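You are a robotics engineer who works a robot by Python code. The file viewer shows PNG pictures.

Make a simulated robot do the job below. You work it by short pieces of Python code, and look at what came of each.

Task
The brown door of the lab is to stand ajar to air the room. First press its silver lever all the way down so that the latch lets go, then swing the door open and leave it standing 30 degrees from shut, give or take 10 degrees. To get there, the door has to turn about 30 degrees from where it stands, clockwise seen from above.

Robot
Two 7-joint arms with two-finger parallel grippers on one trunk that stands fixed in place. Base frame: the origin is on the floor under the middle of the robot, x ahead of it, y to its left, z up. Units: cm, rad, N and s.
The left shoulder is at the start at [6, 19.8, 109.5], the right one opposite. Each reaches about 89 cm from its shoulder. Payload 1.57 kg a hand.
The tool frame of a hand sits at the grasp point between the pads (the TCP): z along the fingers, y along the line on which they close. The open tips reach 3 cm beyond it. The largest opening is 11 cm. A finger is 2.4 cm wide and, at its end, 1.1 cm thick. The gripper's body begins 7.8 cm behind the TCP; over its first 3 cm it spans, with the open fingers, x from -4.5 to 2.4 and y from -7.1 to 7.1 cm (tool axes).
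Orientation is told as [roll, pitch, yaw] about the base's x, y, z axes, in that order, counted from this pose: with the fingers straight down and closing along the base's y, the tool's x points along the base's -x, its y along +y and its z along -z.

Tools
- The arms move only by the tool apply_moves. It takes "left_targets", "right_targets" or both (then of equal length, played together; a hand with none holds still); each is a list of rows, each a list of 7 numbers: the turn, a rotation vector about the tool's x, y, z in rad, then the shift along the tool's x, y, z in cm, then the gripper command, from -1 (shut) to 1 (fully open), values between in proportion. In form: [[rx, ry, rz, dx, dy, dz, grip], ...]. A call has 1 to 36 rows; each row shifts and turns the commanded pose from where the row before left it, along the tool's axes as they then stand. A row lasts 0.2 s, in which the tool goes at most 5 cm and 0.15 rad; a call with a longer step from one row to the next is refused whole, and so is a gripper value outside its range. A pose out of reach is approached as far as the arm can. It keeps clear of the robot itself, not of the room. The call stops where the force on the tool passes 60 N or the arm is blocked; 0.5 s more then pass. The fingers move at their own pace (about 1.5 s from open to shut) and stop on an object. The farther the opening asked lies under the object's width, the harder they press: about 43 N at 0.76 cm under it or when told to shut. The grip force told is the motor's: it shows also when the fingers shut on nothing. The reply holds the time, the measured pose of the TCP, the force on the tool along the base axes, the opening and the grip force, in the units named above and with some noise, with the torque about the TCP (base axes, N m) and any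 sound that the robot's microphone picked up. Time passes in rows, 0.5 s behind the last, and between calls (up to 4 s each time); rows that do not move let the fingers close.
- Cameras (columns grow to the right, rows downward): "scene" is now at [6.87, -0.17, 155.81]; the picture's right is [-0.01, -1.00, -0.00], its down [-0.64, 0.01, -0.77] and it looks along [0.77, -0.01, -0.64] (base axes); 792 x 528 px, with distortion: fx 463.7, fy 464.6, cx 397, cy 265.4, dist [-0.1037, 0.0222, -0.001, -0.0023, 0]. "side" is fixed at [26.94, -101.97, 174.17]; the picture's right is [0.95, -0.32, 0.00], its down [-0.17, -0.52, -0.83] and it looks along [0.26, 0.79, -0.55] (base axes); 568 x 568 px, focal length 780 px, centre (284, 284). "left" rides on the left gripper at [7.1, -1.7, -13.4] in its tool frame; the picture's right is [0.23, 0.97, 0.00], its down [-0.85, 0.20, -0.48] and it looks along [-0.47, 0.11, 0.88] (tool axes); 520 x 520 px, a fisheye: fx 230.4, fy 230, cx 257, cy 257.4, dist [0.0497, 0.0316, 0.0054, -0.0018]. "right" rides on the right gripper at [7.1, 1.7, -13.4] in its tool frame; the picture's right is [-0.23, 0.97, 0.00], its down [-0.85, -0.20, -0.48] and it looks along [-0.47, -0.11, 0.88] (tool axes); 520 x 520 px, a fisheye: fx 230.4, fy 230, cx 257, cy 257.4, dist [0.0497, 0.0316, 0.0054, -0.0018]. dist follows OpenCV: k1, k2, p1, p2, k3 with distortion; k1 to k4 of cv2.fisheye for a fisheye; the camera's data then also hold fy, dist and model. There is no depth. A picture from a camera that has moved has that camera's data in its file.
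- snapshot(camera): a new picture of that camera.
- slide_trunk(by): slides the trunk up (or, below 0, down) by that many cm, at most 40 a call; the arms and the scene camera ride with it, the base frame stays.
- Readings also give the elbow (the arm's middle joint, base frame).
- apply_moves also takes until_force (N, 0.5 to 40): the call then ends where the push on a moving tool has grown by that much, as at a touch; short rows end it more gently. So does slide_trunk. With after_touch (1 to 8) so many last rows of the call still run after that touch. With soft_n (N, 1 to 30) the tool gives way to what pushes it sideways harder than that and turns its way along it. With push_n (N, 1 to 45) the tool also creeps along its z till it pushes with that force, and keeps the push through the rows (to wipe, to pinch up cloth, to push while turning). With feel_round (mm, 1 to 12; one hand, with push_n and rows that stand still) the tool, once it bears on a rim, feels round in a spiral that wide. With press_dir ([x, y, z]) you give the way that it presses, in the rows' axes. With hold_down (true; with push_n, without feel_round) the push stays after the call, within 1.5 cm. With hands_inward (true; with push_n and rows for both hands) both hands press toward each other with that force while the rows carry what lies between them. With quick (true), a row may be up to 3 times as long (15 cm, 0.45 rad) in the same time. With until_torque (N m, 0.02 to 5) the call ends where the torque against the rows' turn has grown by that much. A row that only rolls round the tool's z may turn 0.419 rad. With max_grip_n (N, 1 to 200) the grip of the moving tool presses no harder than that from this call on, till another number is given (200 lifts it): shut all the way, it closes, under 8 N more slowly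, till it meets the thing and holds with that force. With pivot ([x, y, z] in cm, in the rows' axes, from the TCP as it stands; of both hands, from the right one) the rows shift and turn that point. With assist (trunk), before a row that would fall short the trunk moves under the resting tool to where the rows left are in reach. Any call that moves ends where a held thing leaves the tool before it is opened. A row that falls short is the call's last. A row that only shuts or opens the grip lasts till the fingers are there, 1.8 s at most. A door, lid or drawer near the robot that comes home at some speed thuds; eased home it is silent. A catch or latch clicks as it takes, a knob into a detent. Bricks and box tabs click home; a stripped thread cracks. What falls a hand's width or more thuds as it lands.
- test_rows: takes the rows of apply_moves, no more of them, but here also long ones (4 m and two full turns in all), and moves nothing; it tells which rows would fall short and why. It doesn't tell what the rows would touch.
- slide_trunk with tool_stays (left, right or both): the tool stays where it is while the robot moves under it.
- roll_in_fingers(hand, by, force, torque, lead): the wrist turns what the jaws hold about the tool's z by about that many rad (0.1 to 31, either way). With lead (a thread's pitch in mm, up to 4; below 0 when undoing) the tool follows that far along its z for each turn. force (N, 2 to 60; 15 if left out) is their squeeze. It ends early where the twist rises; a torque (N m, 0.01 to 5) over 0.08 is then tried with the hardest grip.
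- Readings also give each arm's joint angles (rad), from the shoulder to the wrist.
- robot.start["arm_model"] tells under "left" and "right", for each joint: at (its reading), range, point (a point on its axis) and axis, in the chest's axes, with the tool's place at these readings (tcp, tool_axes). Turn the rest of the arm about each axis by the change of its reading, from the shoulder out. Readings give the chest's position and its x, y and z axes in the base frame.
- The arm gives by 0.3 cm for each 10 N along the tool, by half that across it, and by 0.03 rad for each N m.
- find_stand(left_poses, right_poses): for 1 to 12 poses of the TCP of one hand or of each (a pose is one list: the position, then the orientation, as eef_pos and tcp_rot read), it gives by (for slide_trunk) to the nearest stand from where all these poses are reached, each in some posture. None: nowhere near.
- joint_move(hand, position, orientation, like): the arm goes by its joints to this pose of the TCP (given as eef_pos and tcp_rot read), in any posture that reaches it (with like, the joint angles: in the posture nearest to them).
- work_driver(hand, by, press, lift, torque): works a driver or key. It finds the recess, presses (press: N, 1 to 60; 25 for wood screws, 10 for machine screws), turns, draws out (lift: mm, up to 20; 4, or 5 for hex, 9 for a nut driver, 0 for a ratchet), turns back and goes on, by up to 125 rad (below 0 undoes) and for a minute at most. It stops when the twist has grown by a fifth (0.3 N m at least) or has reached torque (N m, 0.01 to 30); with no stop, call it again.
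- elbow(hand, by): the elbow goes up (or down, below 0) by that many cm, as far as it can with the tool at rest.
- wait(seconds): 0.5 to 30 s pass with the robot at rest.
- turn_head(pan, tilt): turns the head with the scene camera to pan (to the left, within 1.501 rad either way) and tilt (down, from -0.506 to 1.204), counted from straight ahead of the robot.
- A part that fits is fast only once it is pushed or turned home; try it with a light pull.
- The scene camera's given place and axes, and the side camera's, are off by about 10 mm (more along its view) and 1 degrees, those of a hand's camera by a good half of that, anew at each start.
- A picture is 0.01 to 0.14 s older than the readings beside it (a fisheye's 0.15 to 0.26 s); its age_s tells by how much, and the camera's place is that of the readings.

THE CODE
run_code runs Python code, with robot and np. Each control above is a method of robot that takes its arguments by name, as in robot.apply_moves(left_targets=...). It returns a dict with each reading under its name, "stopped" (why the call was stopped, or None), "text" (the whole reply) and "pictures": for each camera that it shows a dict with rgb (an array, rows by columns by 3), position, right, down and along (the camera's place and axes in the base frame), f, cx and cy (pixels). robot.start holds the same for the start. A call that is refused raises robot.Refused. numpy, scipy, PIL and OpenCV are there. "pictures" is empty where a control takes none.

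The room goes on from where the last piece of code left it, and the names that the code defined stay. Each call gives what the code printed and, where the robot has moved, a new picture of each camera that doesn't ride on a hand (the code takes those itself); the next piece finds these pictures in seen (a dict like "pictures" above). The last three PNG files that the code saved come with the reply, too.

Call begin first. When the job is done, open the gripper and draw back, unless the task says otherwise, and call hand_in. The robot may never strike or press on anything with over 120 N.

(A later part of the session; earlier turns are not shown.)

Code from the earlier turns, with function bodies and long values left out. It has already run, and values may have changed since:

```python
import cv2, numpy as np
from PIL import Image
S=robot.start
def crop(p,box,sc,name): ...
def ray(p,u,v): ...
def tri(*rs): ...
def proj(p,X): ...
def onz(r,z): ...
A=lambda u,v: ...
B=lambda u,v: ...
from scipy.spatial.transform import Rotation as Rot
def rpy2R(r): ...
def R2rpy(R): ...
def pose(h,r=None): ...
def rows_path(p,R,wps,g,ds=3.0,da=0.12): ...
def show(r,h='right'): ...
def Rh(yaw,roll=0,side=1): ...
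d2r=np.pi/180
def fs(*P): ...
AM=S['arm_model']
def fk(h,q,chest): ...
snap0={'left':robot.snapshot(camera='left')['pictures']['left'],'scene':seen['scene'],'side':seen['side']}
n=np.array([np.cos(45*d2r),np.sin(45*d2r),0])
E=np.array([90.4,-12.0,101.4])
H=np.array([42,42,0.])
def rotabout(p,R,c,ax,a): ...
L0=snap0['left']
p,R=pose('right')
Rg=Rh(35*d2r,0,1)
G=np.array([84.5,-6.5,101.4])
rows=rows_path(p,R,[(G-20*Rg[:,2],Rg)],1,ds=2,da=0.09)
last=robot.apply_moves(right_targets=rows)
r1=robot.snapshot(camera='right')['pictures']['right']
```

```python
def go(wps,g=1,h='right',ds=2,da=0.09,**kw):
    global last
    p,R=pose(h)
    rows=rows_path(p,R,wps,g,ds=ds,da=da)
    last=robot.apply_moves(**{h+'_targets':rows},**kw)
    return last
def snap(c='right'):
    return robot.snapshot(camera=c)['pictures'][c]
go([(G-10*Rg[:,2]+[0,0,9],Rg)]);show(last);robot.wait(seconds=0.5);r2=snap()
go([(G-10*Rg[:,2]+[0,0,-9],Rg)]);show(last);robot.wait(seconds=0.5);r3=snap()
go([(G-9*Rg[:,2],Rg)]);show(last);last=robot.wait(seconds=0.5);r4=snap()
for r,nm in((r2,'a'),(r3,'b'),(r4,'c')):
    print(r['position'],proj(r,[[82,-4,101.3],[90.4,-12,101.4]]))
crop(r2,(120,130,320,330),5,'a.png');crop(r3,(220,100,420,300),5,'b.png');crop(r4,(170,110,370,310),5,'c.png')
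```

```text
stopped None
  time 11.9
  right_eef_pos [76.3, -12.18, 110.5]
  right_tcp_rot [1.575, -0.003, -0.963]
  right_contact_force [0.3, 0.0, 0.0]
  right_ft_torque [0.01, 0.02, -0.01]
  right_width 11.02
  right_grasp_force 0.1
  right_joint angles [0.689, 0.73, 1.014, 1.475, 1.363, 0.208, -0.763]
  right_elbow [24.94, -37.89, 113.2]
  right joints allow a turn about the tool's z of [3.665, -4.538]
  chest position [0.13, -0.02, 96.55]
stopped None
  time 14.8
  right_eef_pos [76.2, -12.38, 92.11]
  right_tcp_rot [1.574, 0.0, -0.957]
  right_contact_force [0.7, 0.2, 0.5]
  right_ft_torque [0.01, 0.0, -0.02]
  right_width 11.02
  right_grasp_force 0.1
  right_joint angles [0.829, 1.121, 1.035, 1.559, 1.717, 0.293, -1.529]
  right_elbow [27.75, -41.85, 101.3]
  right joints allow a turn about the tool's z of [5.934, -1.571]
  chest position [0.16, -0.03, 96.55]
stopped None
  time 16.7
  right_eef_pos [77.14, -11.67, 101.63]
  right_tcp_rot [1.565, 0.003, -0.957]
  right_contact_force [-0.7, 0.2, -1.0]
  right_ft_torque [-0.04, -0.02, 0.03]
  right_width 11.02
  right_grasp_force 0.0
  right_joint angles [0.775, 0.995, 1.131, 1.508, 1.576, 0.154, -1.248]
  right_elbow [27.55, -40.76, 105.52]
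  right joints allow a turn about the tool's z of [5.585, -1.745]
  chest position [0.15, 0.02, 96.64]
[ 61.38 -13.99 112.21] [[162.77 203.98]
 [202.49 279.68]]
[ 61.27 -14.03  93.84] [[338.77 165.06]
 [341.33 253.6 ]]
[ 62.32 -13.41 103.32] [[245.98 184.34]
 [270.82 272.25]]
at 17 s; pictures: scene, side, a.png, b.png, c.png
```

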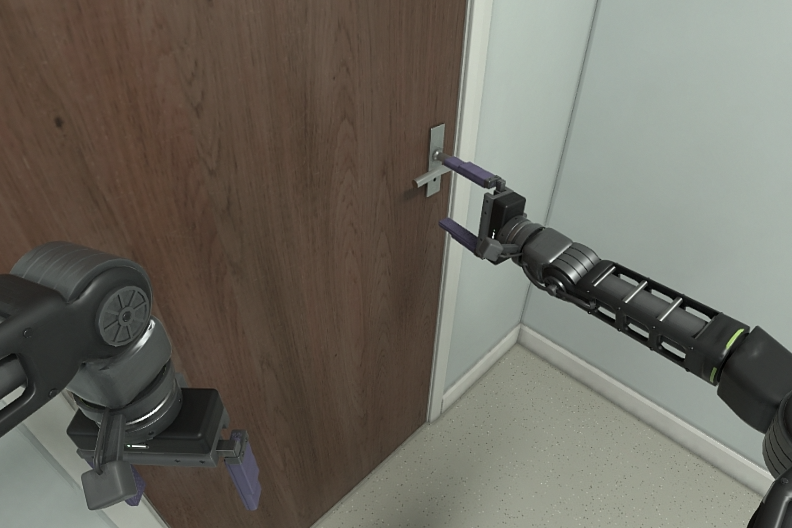

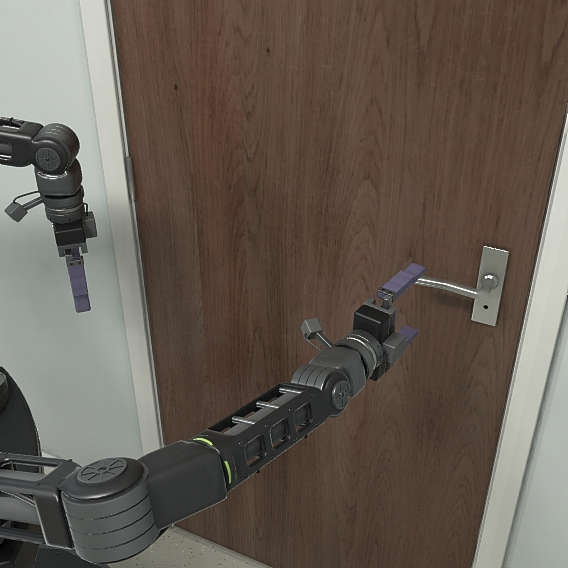

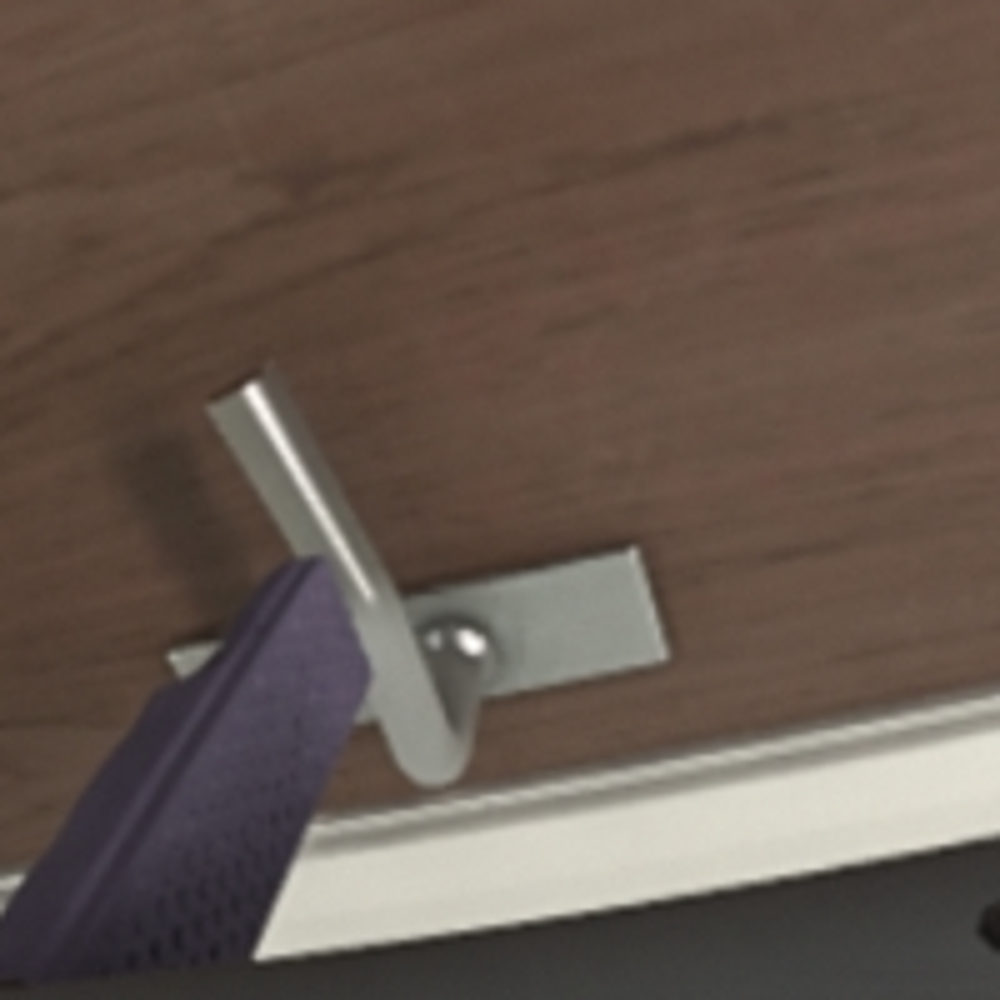

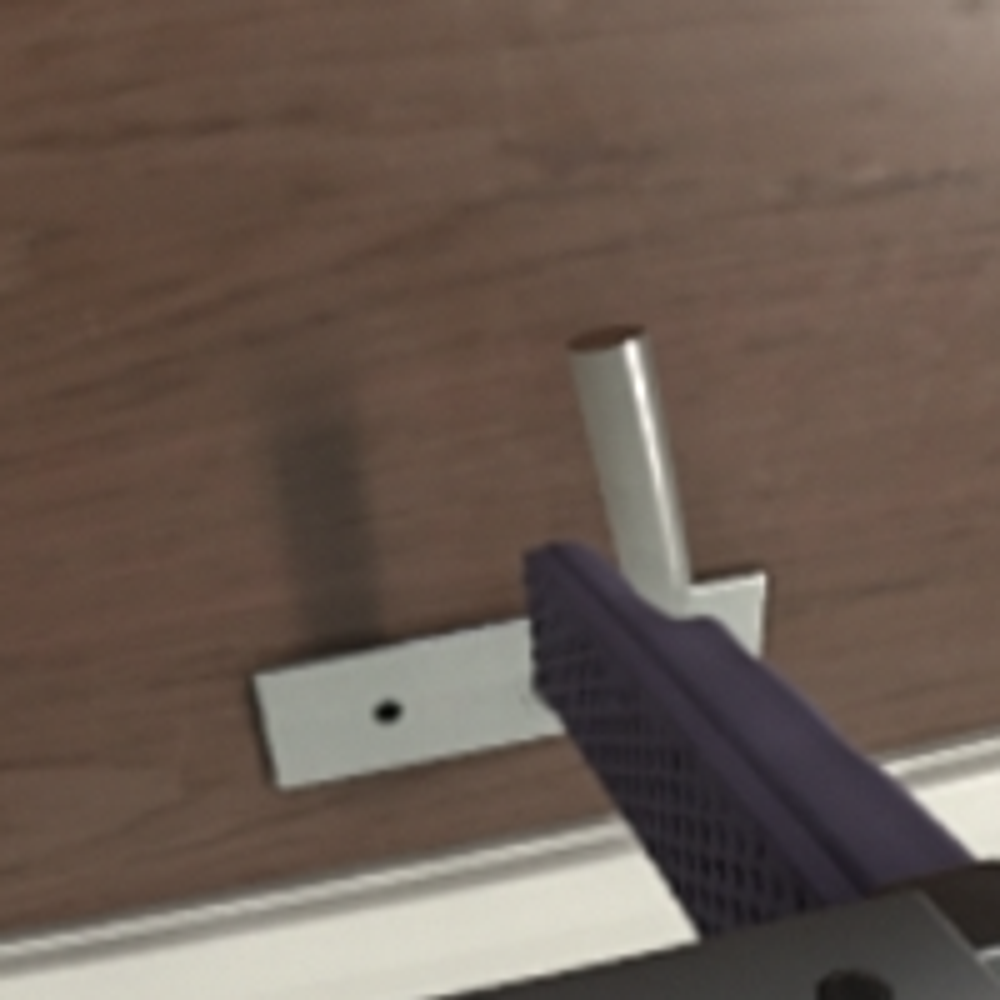

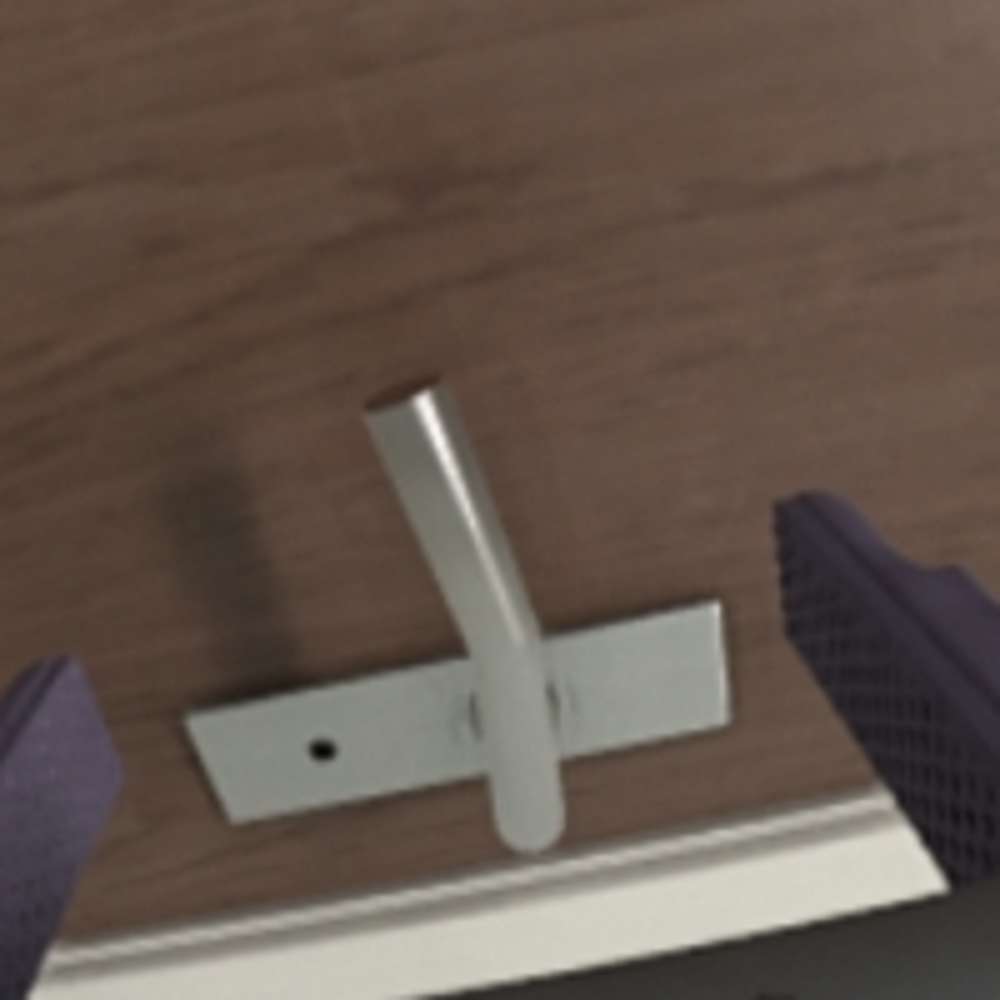

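```python
a=lambda u,v:ray(r2,120+u/5-.5,130+v/5-.5)
b=lambda u,v:ray(r3,220+u/5-.5,100+v/5-.5)
c=lambda u,v:ray(r4,170+u/5-.5,110+v/5-.5)
o=lambda u,v:ray(r1,u/2-.5,v/2-.5)
pts={}
for nm,rs in dict(tip=[a(240,385),b(606,338),c(402,395),o(506,349)],TL=[a(637,547),b(767,572),c(719,601),o(600,415)],TR=[a(669,657),c(730,722),o(606,454)],BL=[a(167,654),b(254,677),c(185,718),o(438,451)],BR=[b(279,789),c(232,825),o(451,487)],key=[b(388,712),c(322,750),o(480,462)],elbow=[a(432,752),c(530,818),o(542,475)]).items():
    x,e=tri(*rs);pts[nm]=x;print(nm,x,e)
print('root',tri(a(455,650),c(515,712)))
print('mid with side',tri(c(500,620),B(330,390)))
```

```text
tip [ 82.47  -4.18 101.54] [0.06, 0.14, 0.1, 0.08]
TL [ 92.5   -7.37 107.92] [0.11, 0.12, 0.09, 0.1]
TR [ 95.34 -10.35 107.9 ] [0.04, 0.08, 0.08]
BL [92.48 -7.44 92.93] [0.05, 0.1, 0.16, 0.12]
BR [ 95.17 -10.36  92.92] [0.12, 0.2, 0.08]
key [93.55 -8.98 96.4 ] [0.09, 0.14, 0.05]
elbow [ 90.18 -12.13 101.9 ] [0.05, 0.11, 0.14]
root (array([ 93.65,  -9.1 , 101.94]), [0.03, 0.03])
mid with side (array([ 86.38,  -7.93, 102.54]), [0.28, 0.28])
at 17 s; pictures: none, as the robot has not moved
```

```python
E=np.array([90.2,-12.15,101.9]);n=np.array([np.cos(44.5*d2r),np.sin(44.5*d2r),0]);u=np.array([-n[1],n[0],0])
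G=E+7.5*u+0.1*n+[0,0,-0.1]
print(G)
go([(G-6*Rg[:,2],Rg)],g=0.2,ds=1)
go([(G,Rg)],g=0.2,ds=0.5,until_force=6);show(last)
r5=snap();Image.fromarray(r5['rgb']).resize((1040,1040),Image.BICUBIC).save('a.png')
print(proj(r5,[pts['tip'],E,G])*2)
```

```text
[ 85.01  -6.73 101.8 ]
stopped None
  time 21.2
  right_eef_pos [85.09, -6.78, 101.71]
  right_tcp_rot [1.57, -0.001, -0.96]
  right_contact_force [-0.9, -0.3, 0.6]
  right_ft_torque [0.0, 0.02, -0.03]
  right_width 6.52
  right_grasp_force 0.1
  right_joint angles [0.353, 1.065, 0.766, 1.047, 1.267, 0.269, -0.74]
  right_elbow [33.2, -31.07, 106.23]
  right joints allow a turn about the tool's z of [3.84, -4.014]
  chest position [0.17, 0.04, 96.64]
[[476.18 422.29]
 [554.63 647.76]
 [513.58 515.94]]
at 21 s; pictures: scene, side, a.png
```

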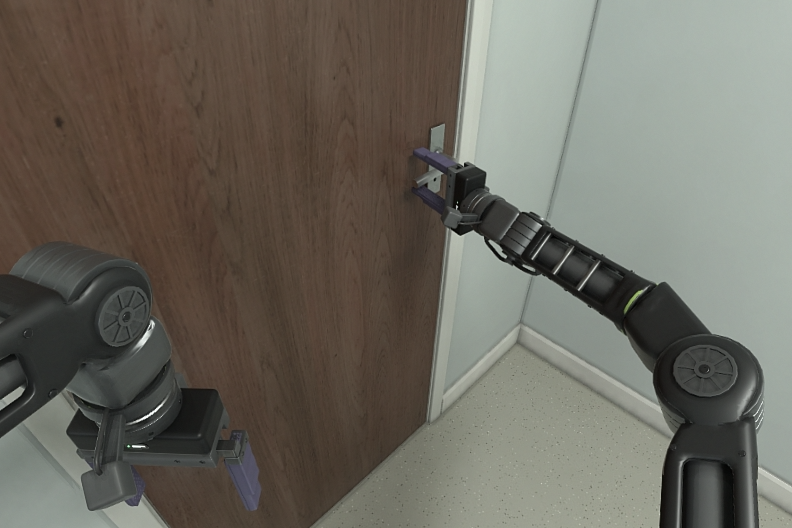

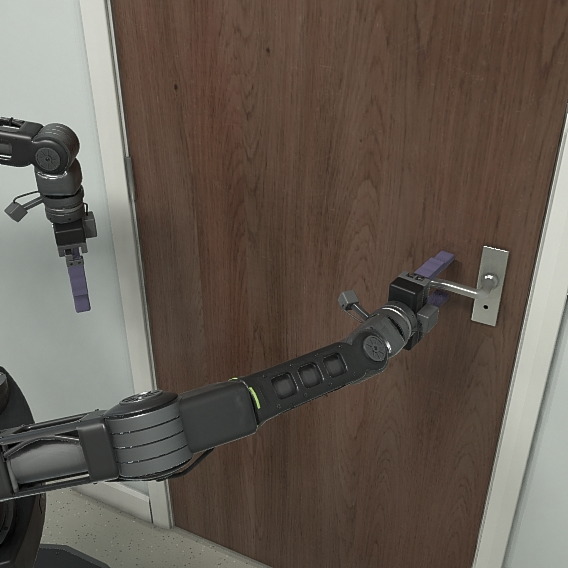

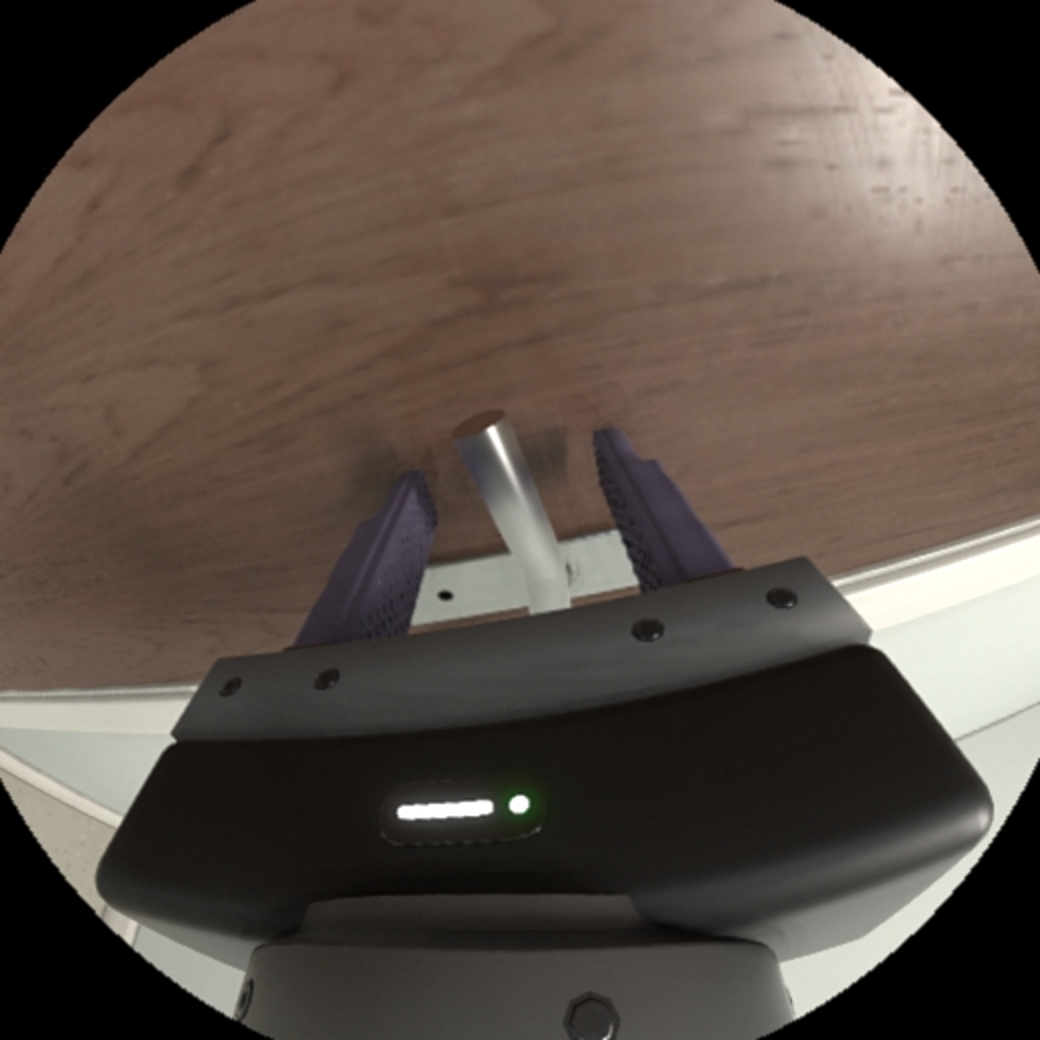

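```python
last=robot.apply_moves(right_targets=[[0,0,0,0,0,0,-1]]+[[0,0,0,0,0,0,-1]]*3)
print(last['text'])
r6=snap();Image.fromarray(r6['rgb']).resize((1040,1040),Image.BICUBIC).save('a.png')
Gp,GR=pose('right')
```

```text
time: 22.9
left_eef_pos: [29.04, 19.97, 98.02]
left_tcp_rot: [0.0, 0.002, -0.001]
left_contact_force: [-0.6, 0.4, 0.4]
left_mean force: [-0.04, -0.07, -0.25]
left_ft_torque: [0.02, 0.02, -0.01]
left_width: 11.02
left_grasp_force: 0.1
left_joint angles: [-0.138, -0.408, 0.173, 2.25, -0.271, 1.403, 0.353]
left_elbow: [-3.08, 30.61, 124.37]
right_eef_pos: [85.07, -6.77, 102.15]
right_tcp_rot: [1.576, -0.034, -0.969]
right_contact_force: [1.2, 0.3, 5.9]
right_mean force: [0.23, -0.24, 2.58]
right_ft_torque: [-0.76, -0.83, -0.26]
right_width: 1.8
right_grasp_force: 43.0
right_joint angles: [0.365, 1.07, 0.796, 1.052, 1.276, 0.25, -0.803]
right_elbow: [33.48, -31.35, 105.98]
right joints allow a turn about the tool's z of: [3.84, -4.014]
trunk travel left (down, up): [-41.3, 17.7]
chest position: [0.11, 0.04, 96.64]
chest axes: [[1.0, 0.0, -0.0009], [0.0, 1.0, -0.0001], [0.0009, 0.0001, 1.0]]
head pan, tilt: [-0.012, 0.689]
at 23 s; pictures: scene, side, a.png
```

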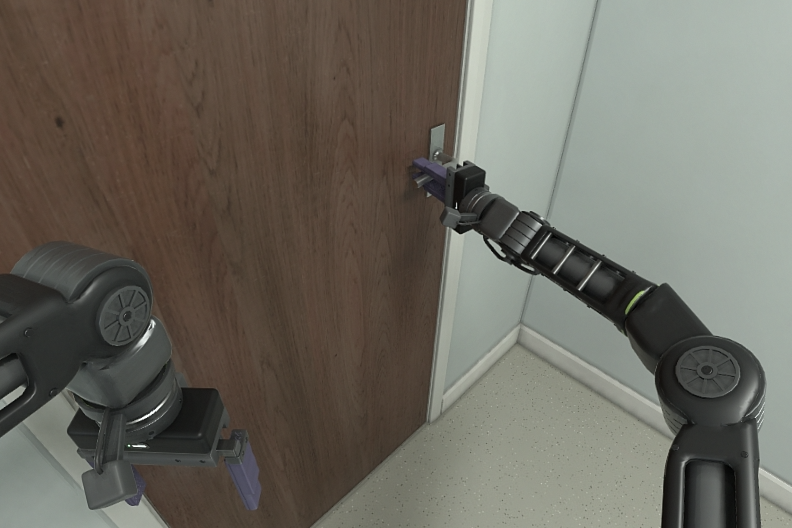

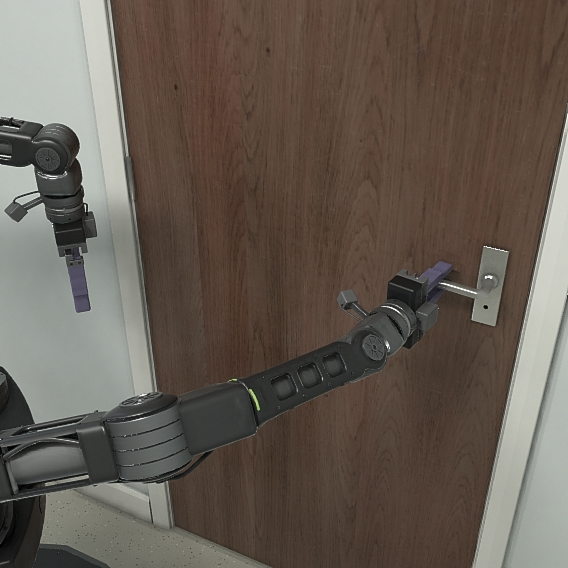

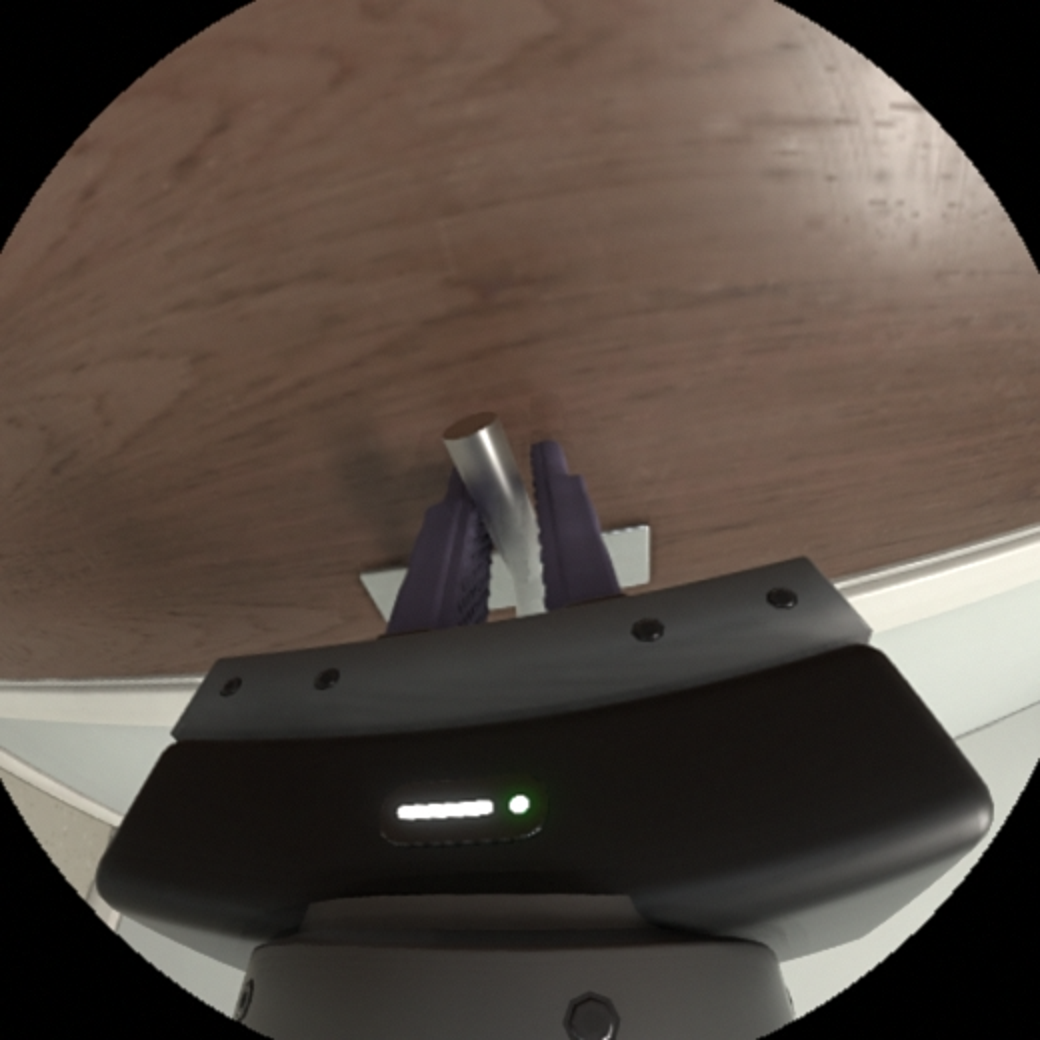

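```python
def rep(r=None):
    r=r or last
    p,R=pose('right',r)
    F=np.array(r.get('right_mean force',r['right_contact_force']));T=np.array(r['right_ft_torque'])
    d=p-E
    ang=np.degrees(np.arctan2(-d[2],d@u))
    Tsp=(T+np.cross(d/100,F))@n
    rv=Rot.from_matrix(R@Rg.T).as_rotvec()
    print(f"stop={r['stopped']} p={p} lever={ang:.1f} rad={np.hypot(d[2],d@u):.2f} depth={d@n:.2f} rot(n,u,z)={np.degrees([rv@n,rv@u,rv[2]])} F(n,u,z)={np.array([F@n,F@u,F[2]])} T(n,u,z)={np.array([T@n,T@u,T[2]])} Tsp={Tsp:.2f} w={r['right_width']}",[l for l in r['text'].split('\n') if 'sound' in l or 'heard' in l])
Z=[0,0,0,0,0,0,-1]
rep()
last=robot.apply_moves(right_targets=[[0,0,-0.03,0,0.1,0,-1]]*2+[Z]*3);rep()
```

```text
stop=None p=[ 85.07  -6.77 102.15] lever=-1.9 rad=7.44 depth=0.11 rot(n,u,z)=[-1.97  0.04 -0.51] F(n,u,z)=[-0.   -0.33  2.58] T(n,u,z)=[-1.12 -0.06 -0.26] Tsp=-0.93 w=1.8 []
stop=None p=[ 85.08  -6.8  102.15] lever=-1.9 rad=7.41 depth=0.10 rot(n,u,z)=[-5.4   1.03 -0.41] F(n,u,z)=[ 0.38 -0.47  3.03] T(n,u,z)=[-0.81  0.32  0.29] Tsp=-0.58 w=1.63 []
at 24 s; pictures: scene, side
```

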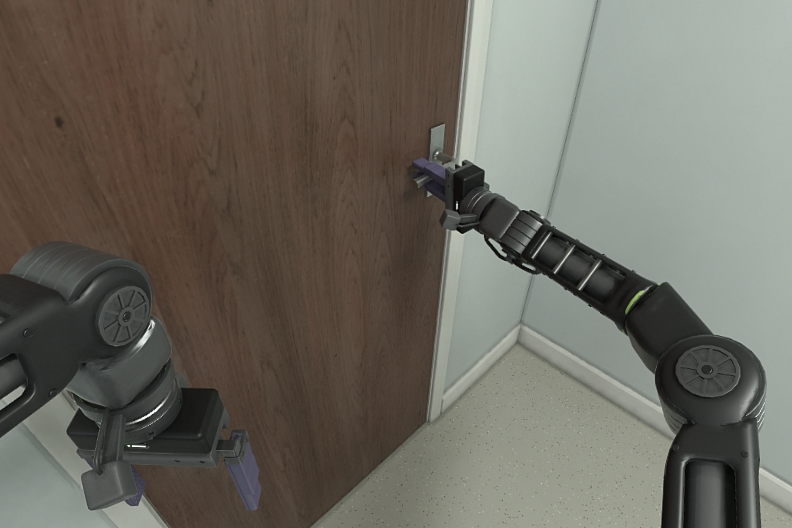

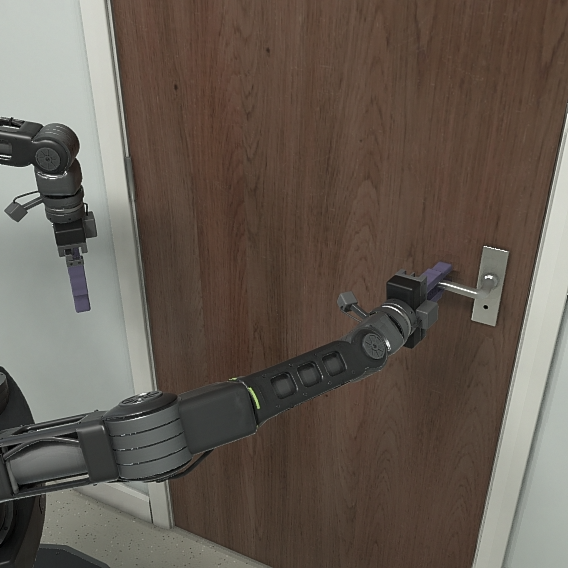

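```python
def step(rvw,dw,k=1,still=3,**kw):
    global last
    p,R=pose('right')
    rows=[]
    for i in range(k):
        rv=R.T@np.array(rvw)/k
        rows.append([float(x) for x in [*rv,*(R.T@np.array(dw)/k),-1]])
        R=R@Rot.from_rotvec(rv).as_matrix()
    last=robot.apply_moves(right_targets=rows+[Z]*still,**kw);rep()
step(-0.05*n-0.01*u,[0,0,0.1],2)
```

```text
stop=None p=[ 85.12  -6.87 102.12] lever=-1.7 rad=7.33 depth=0.08 rot(n,u,z)=[-7.55  0.34 -0.23] F(n,u,z)=[-0.06 -2.2   1.71] T(n,u,z)=[-0.6   0.24  0.27] Tsp=-0.47 w=1.53 []
at 25 s; pictures: scene, side
```

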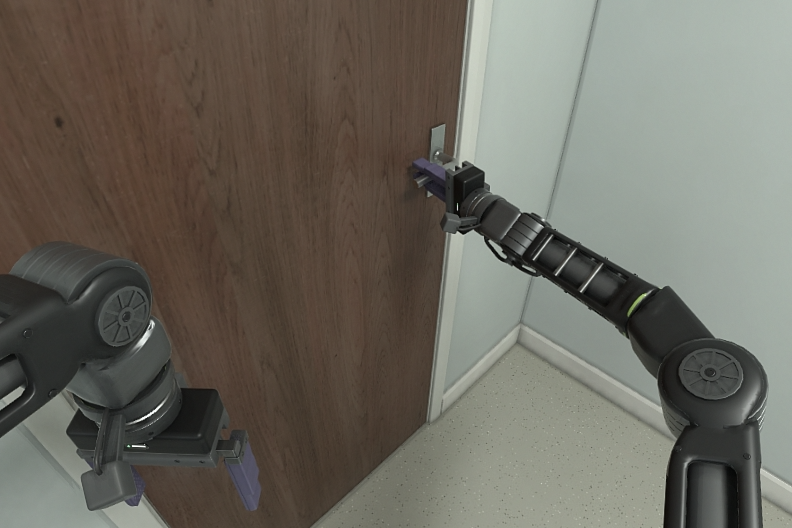

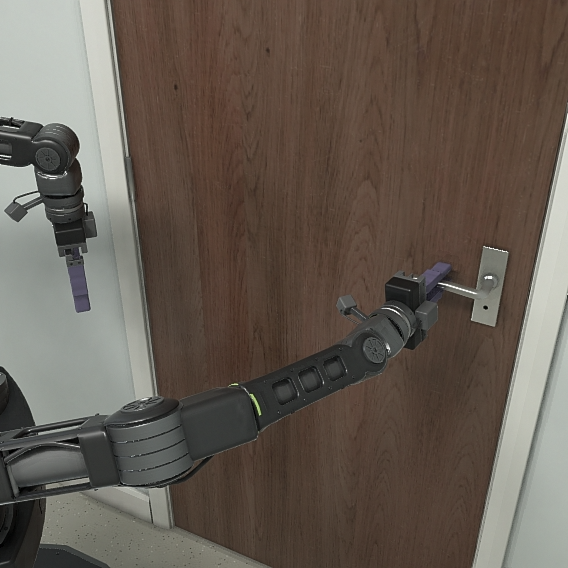

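```python
def turn(deg,k=2,**kw):
    global last
    p,R=pose('right')
    rows=[]
    for i in range(k):
        p1,R1=rotabout(p,R,E,n,-deg*d2r/k)
        rows.append([float(x) for x in [*Rot.from_matrix(R.T@R1).as_rotvec(),*(R.T@(p1-p)),-1]])
        p,R=p1,R1
    last=robot.apply_moves(right_targets=rows+[Z]*3,**kw);rep()
def load():
    p,R=pose('right');F=np.array(last.get('right_mean force',last['right_contact_force']));T=np.array(last['right_ft_torque'])
    return np.linalg.norm(F),(T+np.cross((p-E)/100,F))@n
step(-0.025*n,[0,0,0],1)
for i in range(4):
    turn(5)
    f,t=load()
    if f>25 or last['stopped']: break
r7=snap();Image.fromarray(r7['rgb']).resize((1040,1040),Image.BICUBIC).save('a.png')
```

```text
stop=None p=[ 85.05  -6.82 102.07] lever=-1.3 rad=7.41 depth=0.06 rot(n,u,z)=[-8.02  0.36 -0.22] F(n,u,z)=[-0.4  -1.42  0.88] T(n,u,z)=[-0.09  0.04  0.25] Tsp=-0.02 w=1.53 []
stop=None p=[ 84.97  -6.91 101.54] lever=2.8 rad=7.41 depth=-0.06 rot(n,u,z)=[-12.71   0.13  -0.18] F(n,u,z)=[ 0.17 -2.16  1.75] T(n,u,z)=[-0.04 -0.09 -0.26] Tsp=0.08 w=1.53 []
stop=None p=[ 85.    -6.87 100.85] lever=8.1 rad=7.48 depth=-0.01 rot(n,u,z)=[-17.83   0.11  -0.4 ] F(n,u,z)=[-0.42 -1.61  1.83] T(n,u,z)=[0.13 0.05 0.26] Tsp=0.25 w=1.53 []
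stop=None p=[ 84.98  -7.   100.2 ] lever=13.1 rad=7.53 depth=-0.11 rot(n,u,z)=[-22.55   0.08  -0.32] F(n,u,z)=[-0.26 -0.96  1.42] T(n,u,z)=[0.15 0.09 0.42] Tsp=0.24 w=1.53 []
stop=None p=[85.31 -7.08 99.54] lever=18.5 rad=7.43 depth=0.07 rot(n,u,z)=[-27.21   0.11  -0.34] F(n,u,z)=[-0.1 -1.7 -0.6] T(n,u,z)=[ 0.17 -0.04 -0.19] Tsp=0.09 w=1.53 []
at 30 s; pictures: scene, side, a.png
```

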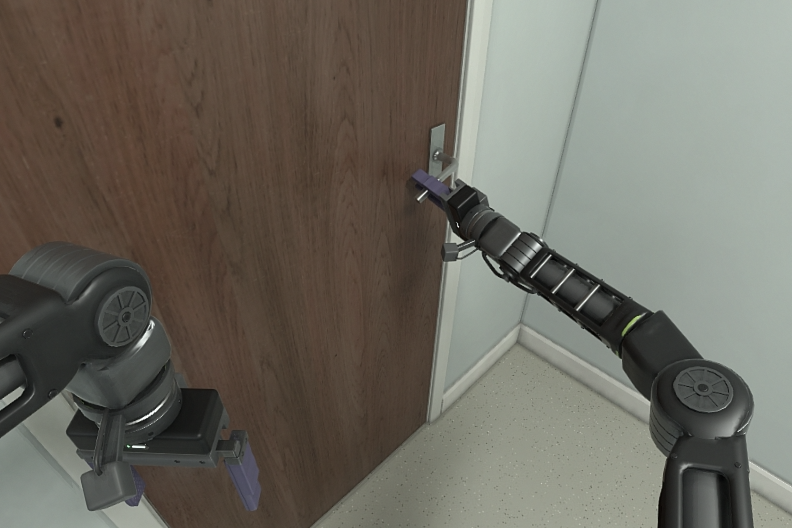

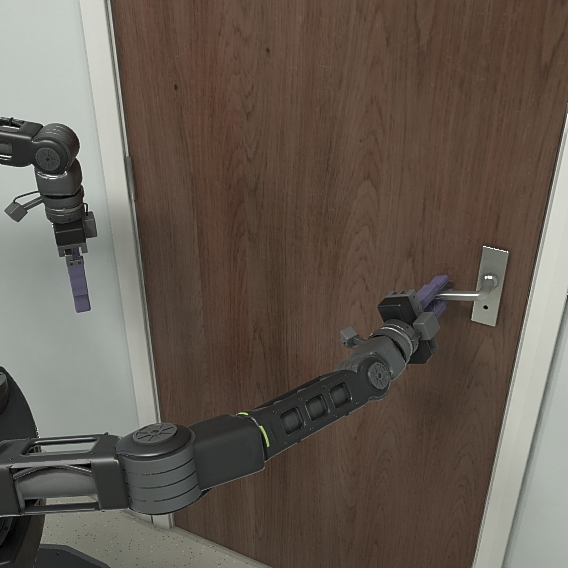

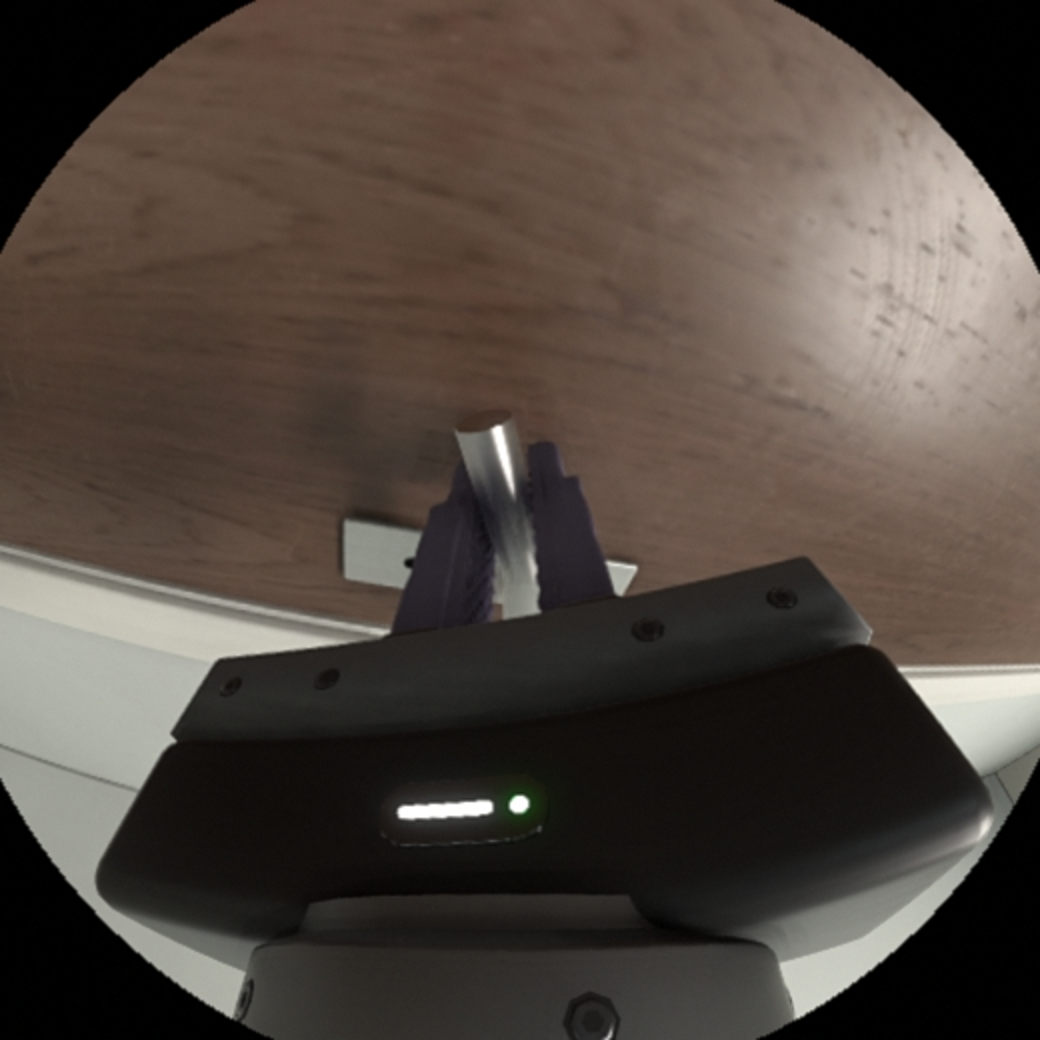

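```python
for i in range(14):
    turn(3)
    f,t=load()
    if f>14 or t>1.0 or last['stopped']: break
r7=snap();Image.fromarray(r7['rgb']).resize((1040,1040),Image.BICUBIC).save('a.png')
print(last['right_joint angles'])
```

```text
stop=None p=[85.41 -7.15 99.31] lever=20.5 rad=7.39 depth=0.09 rot(n,u,z)=[-30.23  -0.14  -0.15] F(n,u,z)=[-0.17 -1.96  0.66] T(n,u,z)=[ 0.35 -0.04  0.28] Tsp=0.35 w=1.53 []
stop=None p=[85.48 -7.29 98.75] lever=24.9 rad=7.47 depth=0.04 rot(n,u,z)=[-33.09  -0.14  -0.26] F(n,u,z)=[-0.45 -1.55 -1.33] T(n,u,z)=[ 0.31 -0.01 -0.26] Tsp=0.17 w=1.53 []
stop=None p=[85.63 -7.44 98.51] lever=27.3 rad=7.39 depth=0.04 rot(n,u,z)=[-36.12   0.09  -0.66] F(n,u,z)=[-0.56 -3.38 -0.13] T(n,u,z)=[0.35 0.09 0.47] Tsp=0.23 w=1.53 []
stop=None p=[85.71 -7.6  98.1 ] lever=30.7 rad=7.44 depth=-0.01 rot(n,u,z)=[-39.     0.32  -0.68] F(n,u,z)=[-0.44 -3.38 -0.13] T(n,u,z)=[ 0.49 -0.1   0.29] Tsp=0.35 w=1.53 []
stop=None p=[85.85 -7.84 97.83] lever=33.6 rad=7.35 depth=-0.08 rot(n,u,z)=[-41.79  -0.1   -0.58] F(n,u,z)=[-0.14 -3.13 -0.48] T(n,u,z)=[ 0.5  -0.02  0.35] Tsp=0.34 w=1.53 []
stop=None p=[85.88 -7.93 97.53] lever=35.9 rad=7.45 depth=-0.12 rot(n,u,z)=[-44.76   0.01  -0.48] F(n,u,z)=[-0.72 -2.83 -1.57] T(n,u,z)=[ 0.44 -0.05 -0.2 ] Tsp=0.22 w=1.53 []
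stop=None p=[86.21 -8.03 97.18] lever=39.5 rad=7.43 depth=0.04 rot(n,u,z)=[-47.57   0.09  -0.47] F(n,u,z)=[-0.04 -1.95 -3.57] T(n,u,z)=[ 0.62 -0.21 -0.34] Tsp=0.33 w=1.53 []
stop=None p=[86.32 -7.97 97.06] lever=40.3 rad=7.48 depth=0.16 rot(n,u,z)=[-49.62  -0.36  -0.33] F(n,u,z)=[-3.04  2.05  0.49] T(n,u,z)=[ 1.24 -0.02  0.24] Tsp=1.37 w=1.57 []
[0.421, 1.319, 0.935, 0.862, 1.038, 0.443, -1.62]
at 39 s; pictures: scene, side, a.png
```

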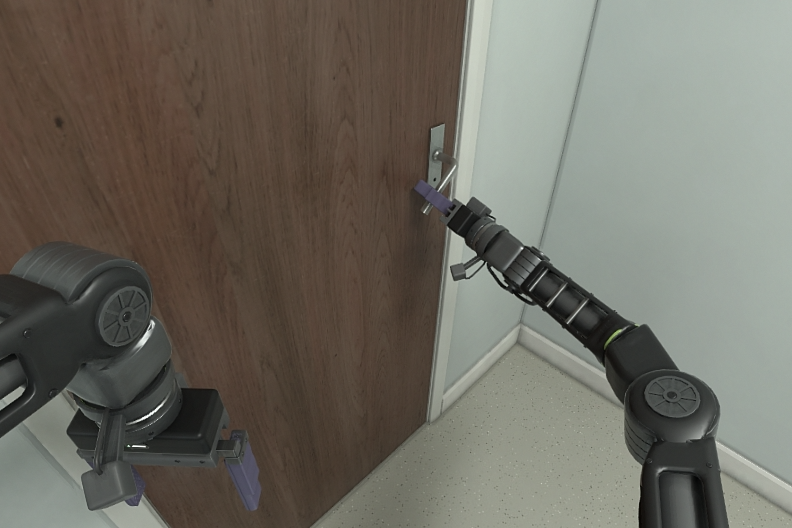

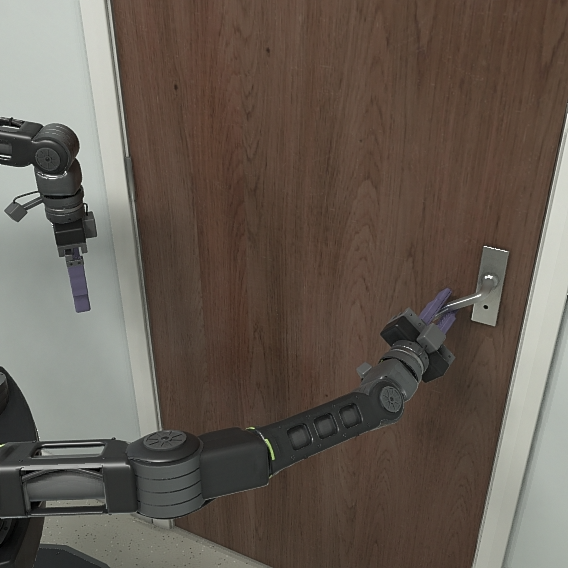

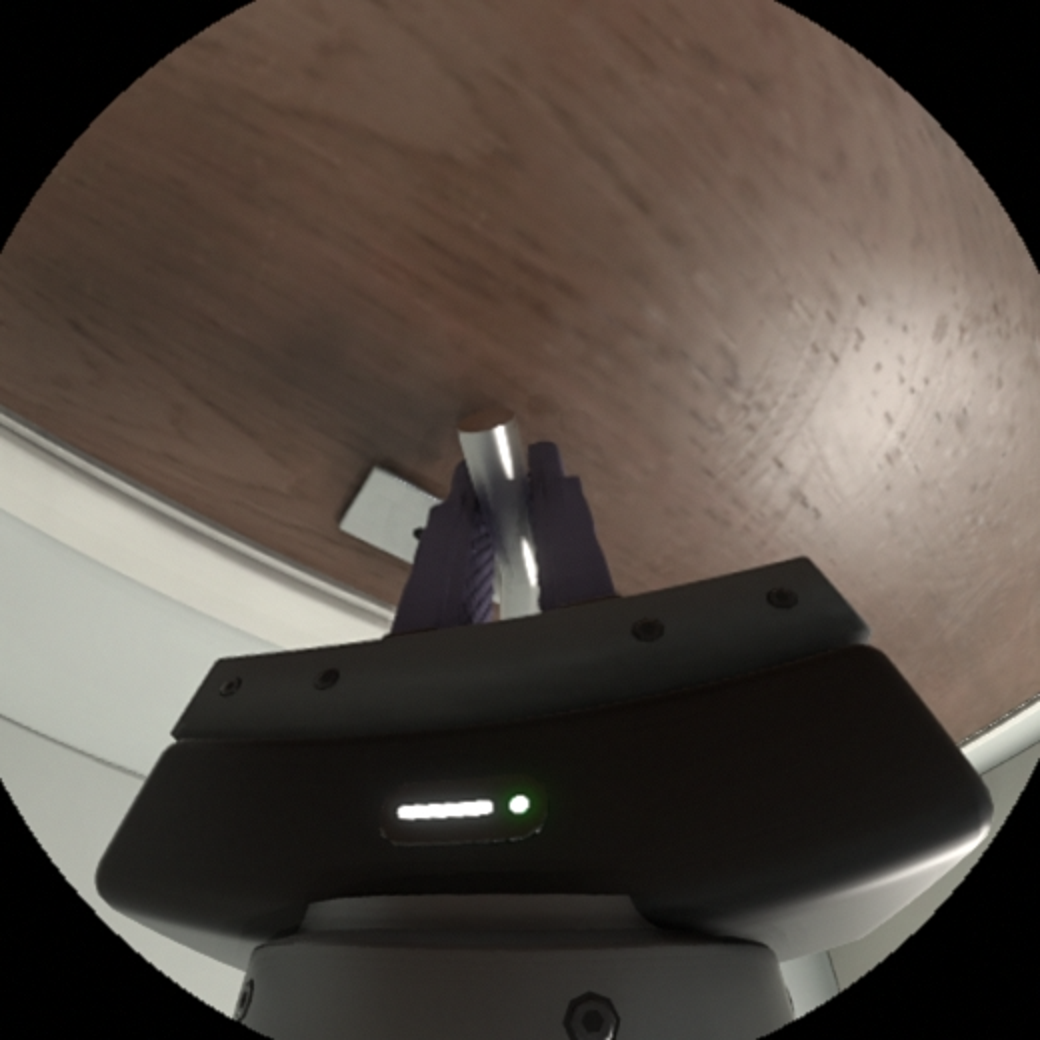

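```python
a_=40.5*d2r
tang=-np.sin(a_)*u+np.array([0,0,-np.cos(a_)])
step(0.01*n,0.25*tang,1)
H=np.array([41.8,41.6,0.])
door=0.
def swing(deg,k=2,**kw):
    global last,E,n,u,Rg,door
    p,R=pose('right');p0=p.copy()
    rows=[]
    for i in range(k):
        p1,R1=rotabout(p,R,H,[0,0,1],-deg*d2r/k)
        rows.append([float(x) for x in [*Rot.from_matrix(R.T@R1).as_rotvec(),*(R.T@(p1-p)),-1]])
        p,R=p1,R1
    last=robot.apply_moves(right_targets=rows+[Z]*3,**kw)
    p,R=pose('right')
    da=np.arctan2(*(p-H)[[1,0]])-np.arctan2(*(p0-H)[[1,0]])
    Q=Rot.from_rotvec([0,0,da]).as_matrix()
    E=H+Q@(E-H);n=Q@n;u=Q@u;Rg=Q@Rg;door-=np.degrees(da)
    print('door %.1f'%door,end=' ');rep()
f,t=load()
if t>1.0:
    for i in range(3):
        swing(0.5,2,until_force=20)
        f,t=load()
        if f>20 or last['stopped']: break
r7=snap();Image.fromarray(r7['rgb']).resize((1040,1040),Image.BICUBIC).save('a.png')
```

```text
stop=None p=[86.33 -7.96 97.06] lever=40.3 rad=7.48 depth=0.18 rot(n,u,z)=[-49.67  -0.35  -0.32] F(n,u,z)=[-2.31  4.16  3.9 ] T(n,u,z)=[ 1.22 -0.    0.28] Tsp=1.64 w=1.58 []
door 0.3 stop=None p=[86.04 -8.23 97.09] lever=40.2 rad=7.45 depth=0.18 rot(n,u,z)=[-49.62  -0.08  -0.45] F(n,u,z)=[0.08 3.11 2.25] T(n,u,z)=[1.17 0.01 0.35] Tsp=1.44 w=1.57 []
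door 0.9 stop=None p=[85.56 -8.63 97.12] lever=39.9 rad=7.45 depth=0.18 rot(n,u,z)=[-49.63  -0.17  -0.35] F(n,u,z)=[-0.47  5.02  3.05] T(n,u,z)=[ 0.99 -0.11 -0.24] Tsp=1.40 w=1.57 []
door 1.5 stop=None p=[85.02 -9.17 97.08] lever=40.5 rad=7.43 depth=0.17 rot(n,u,z)=[-49.62  -0.18  -0.24] F(n,u,z)=[0.57 4.54 1.29] T(n,u,z)=[1.14 0.04 0.33] Tsp=1.44 w=1.57 []
at 44 s; pictures: scene, side, a.png
```

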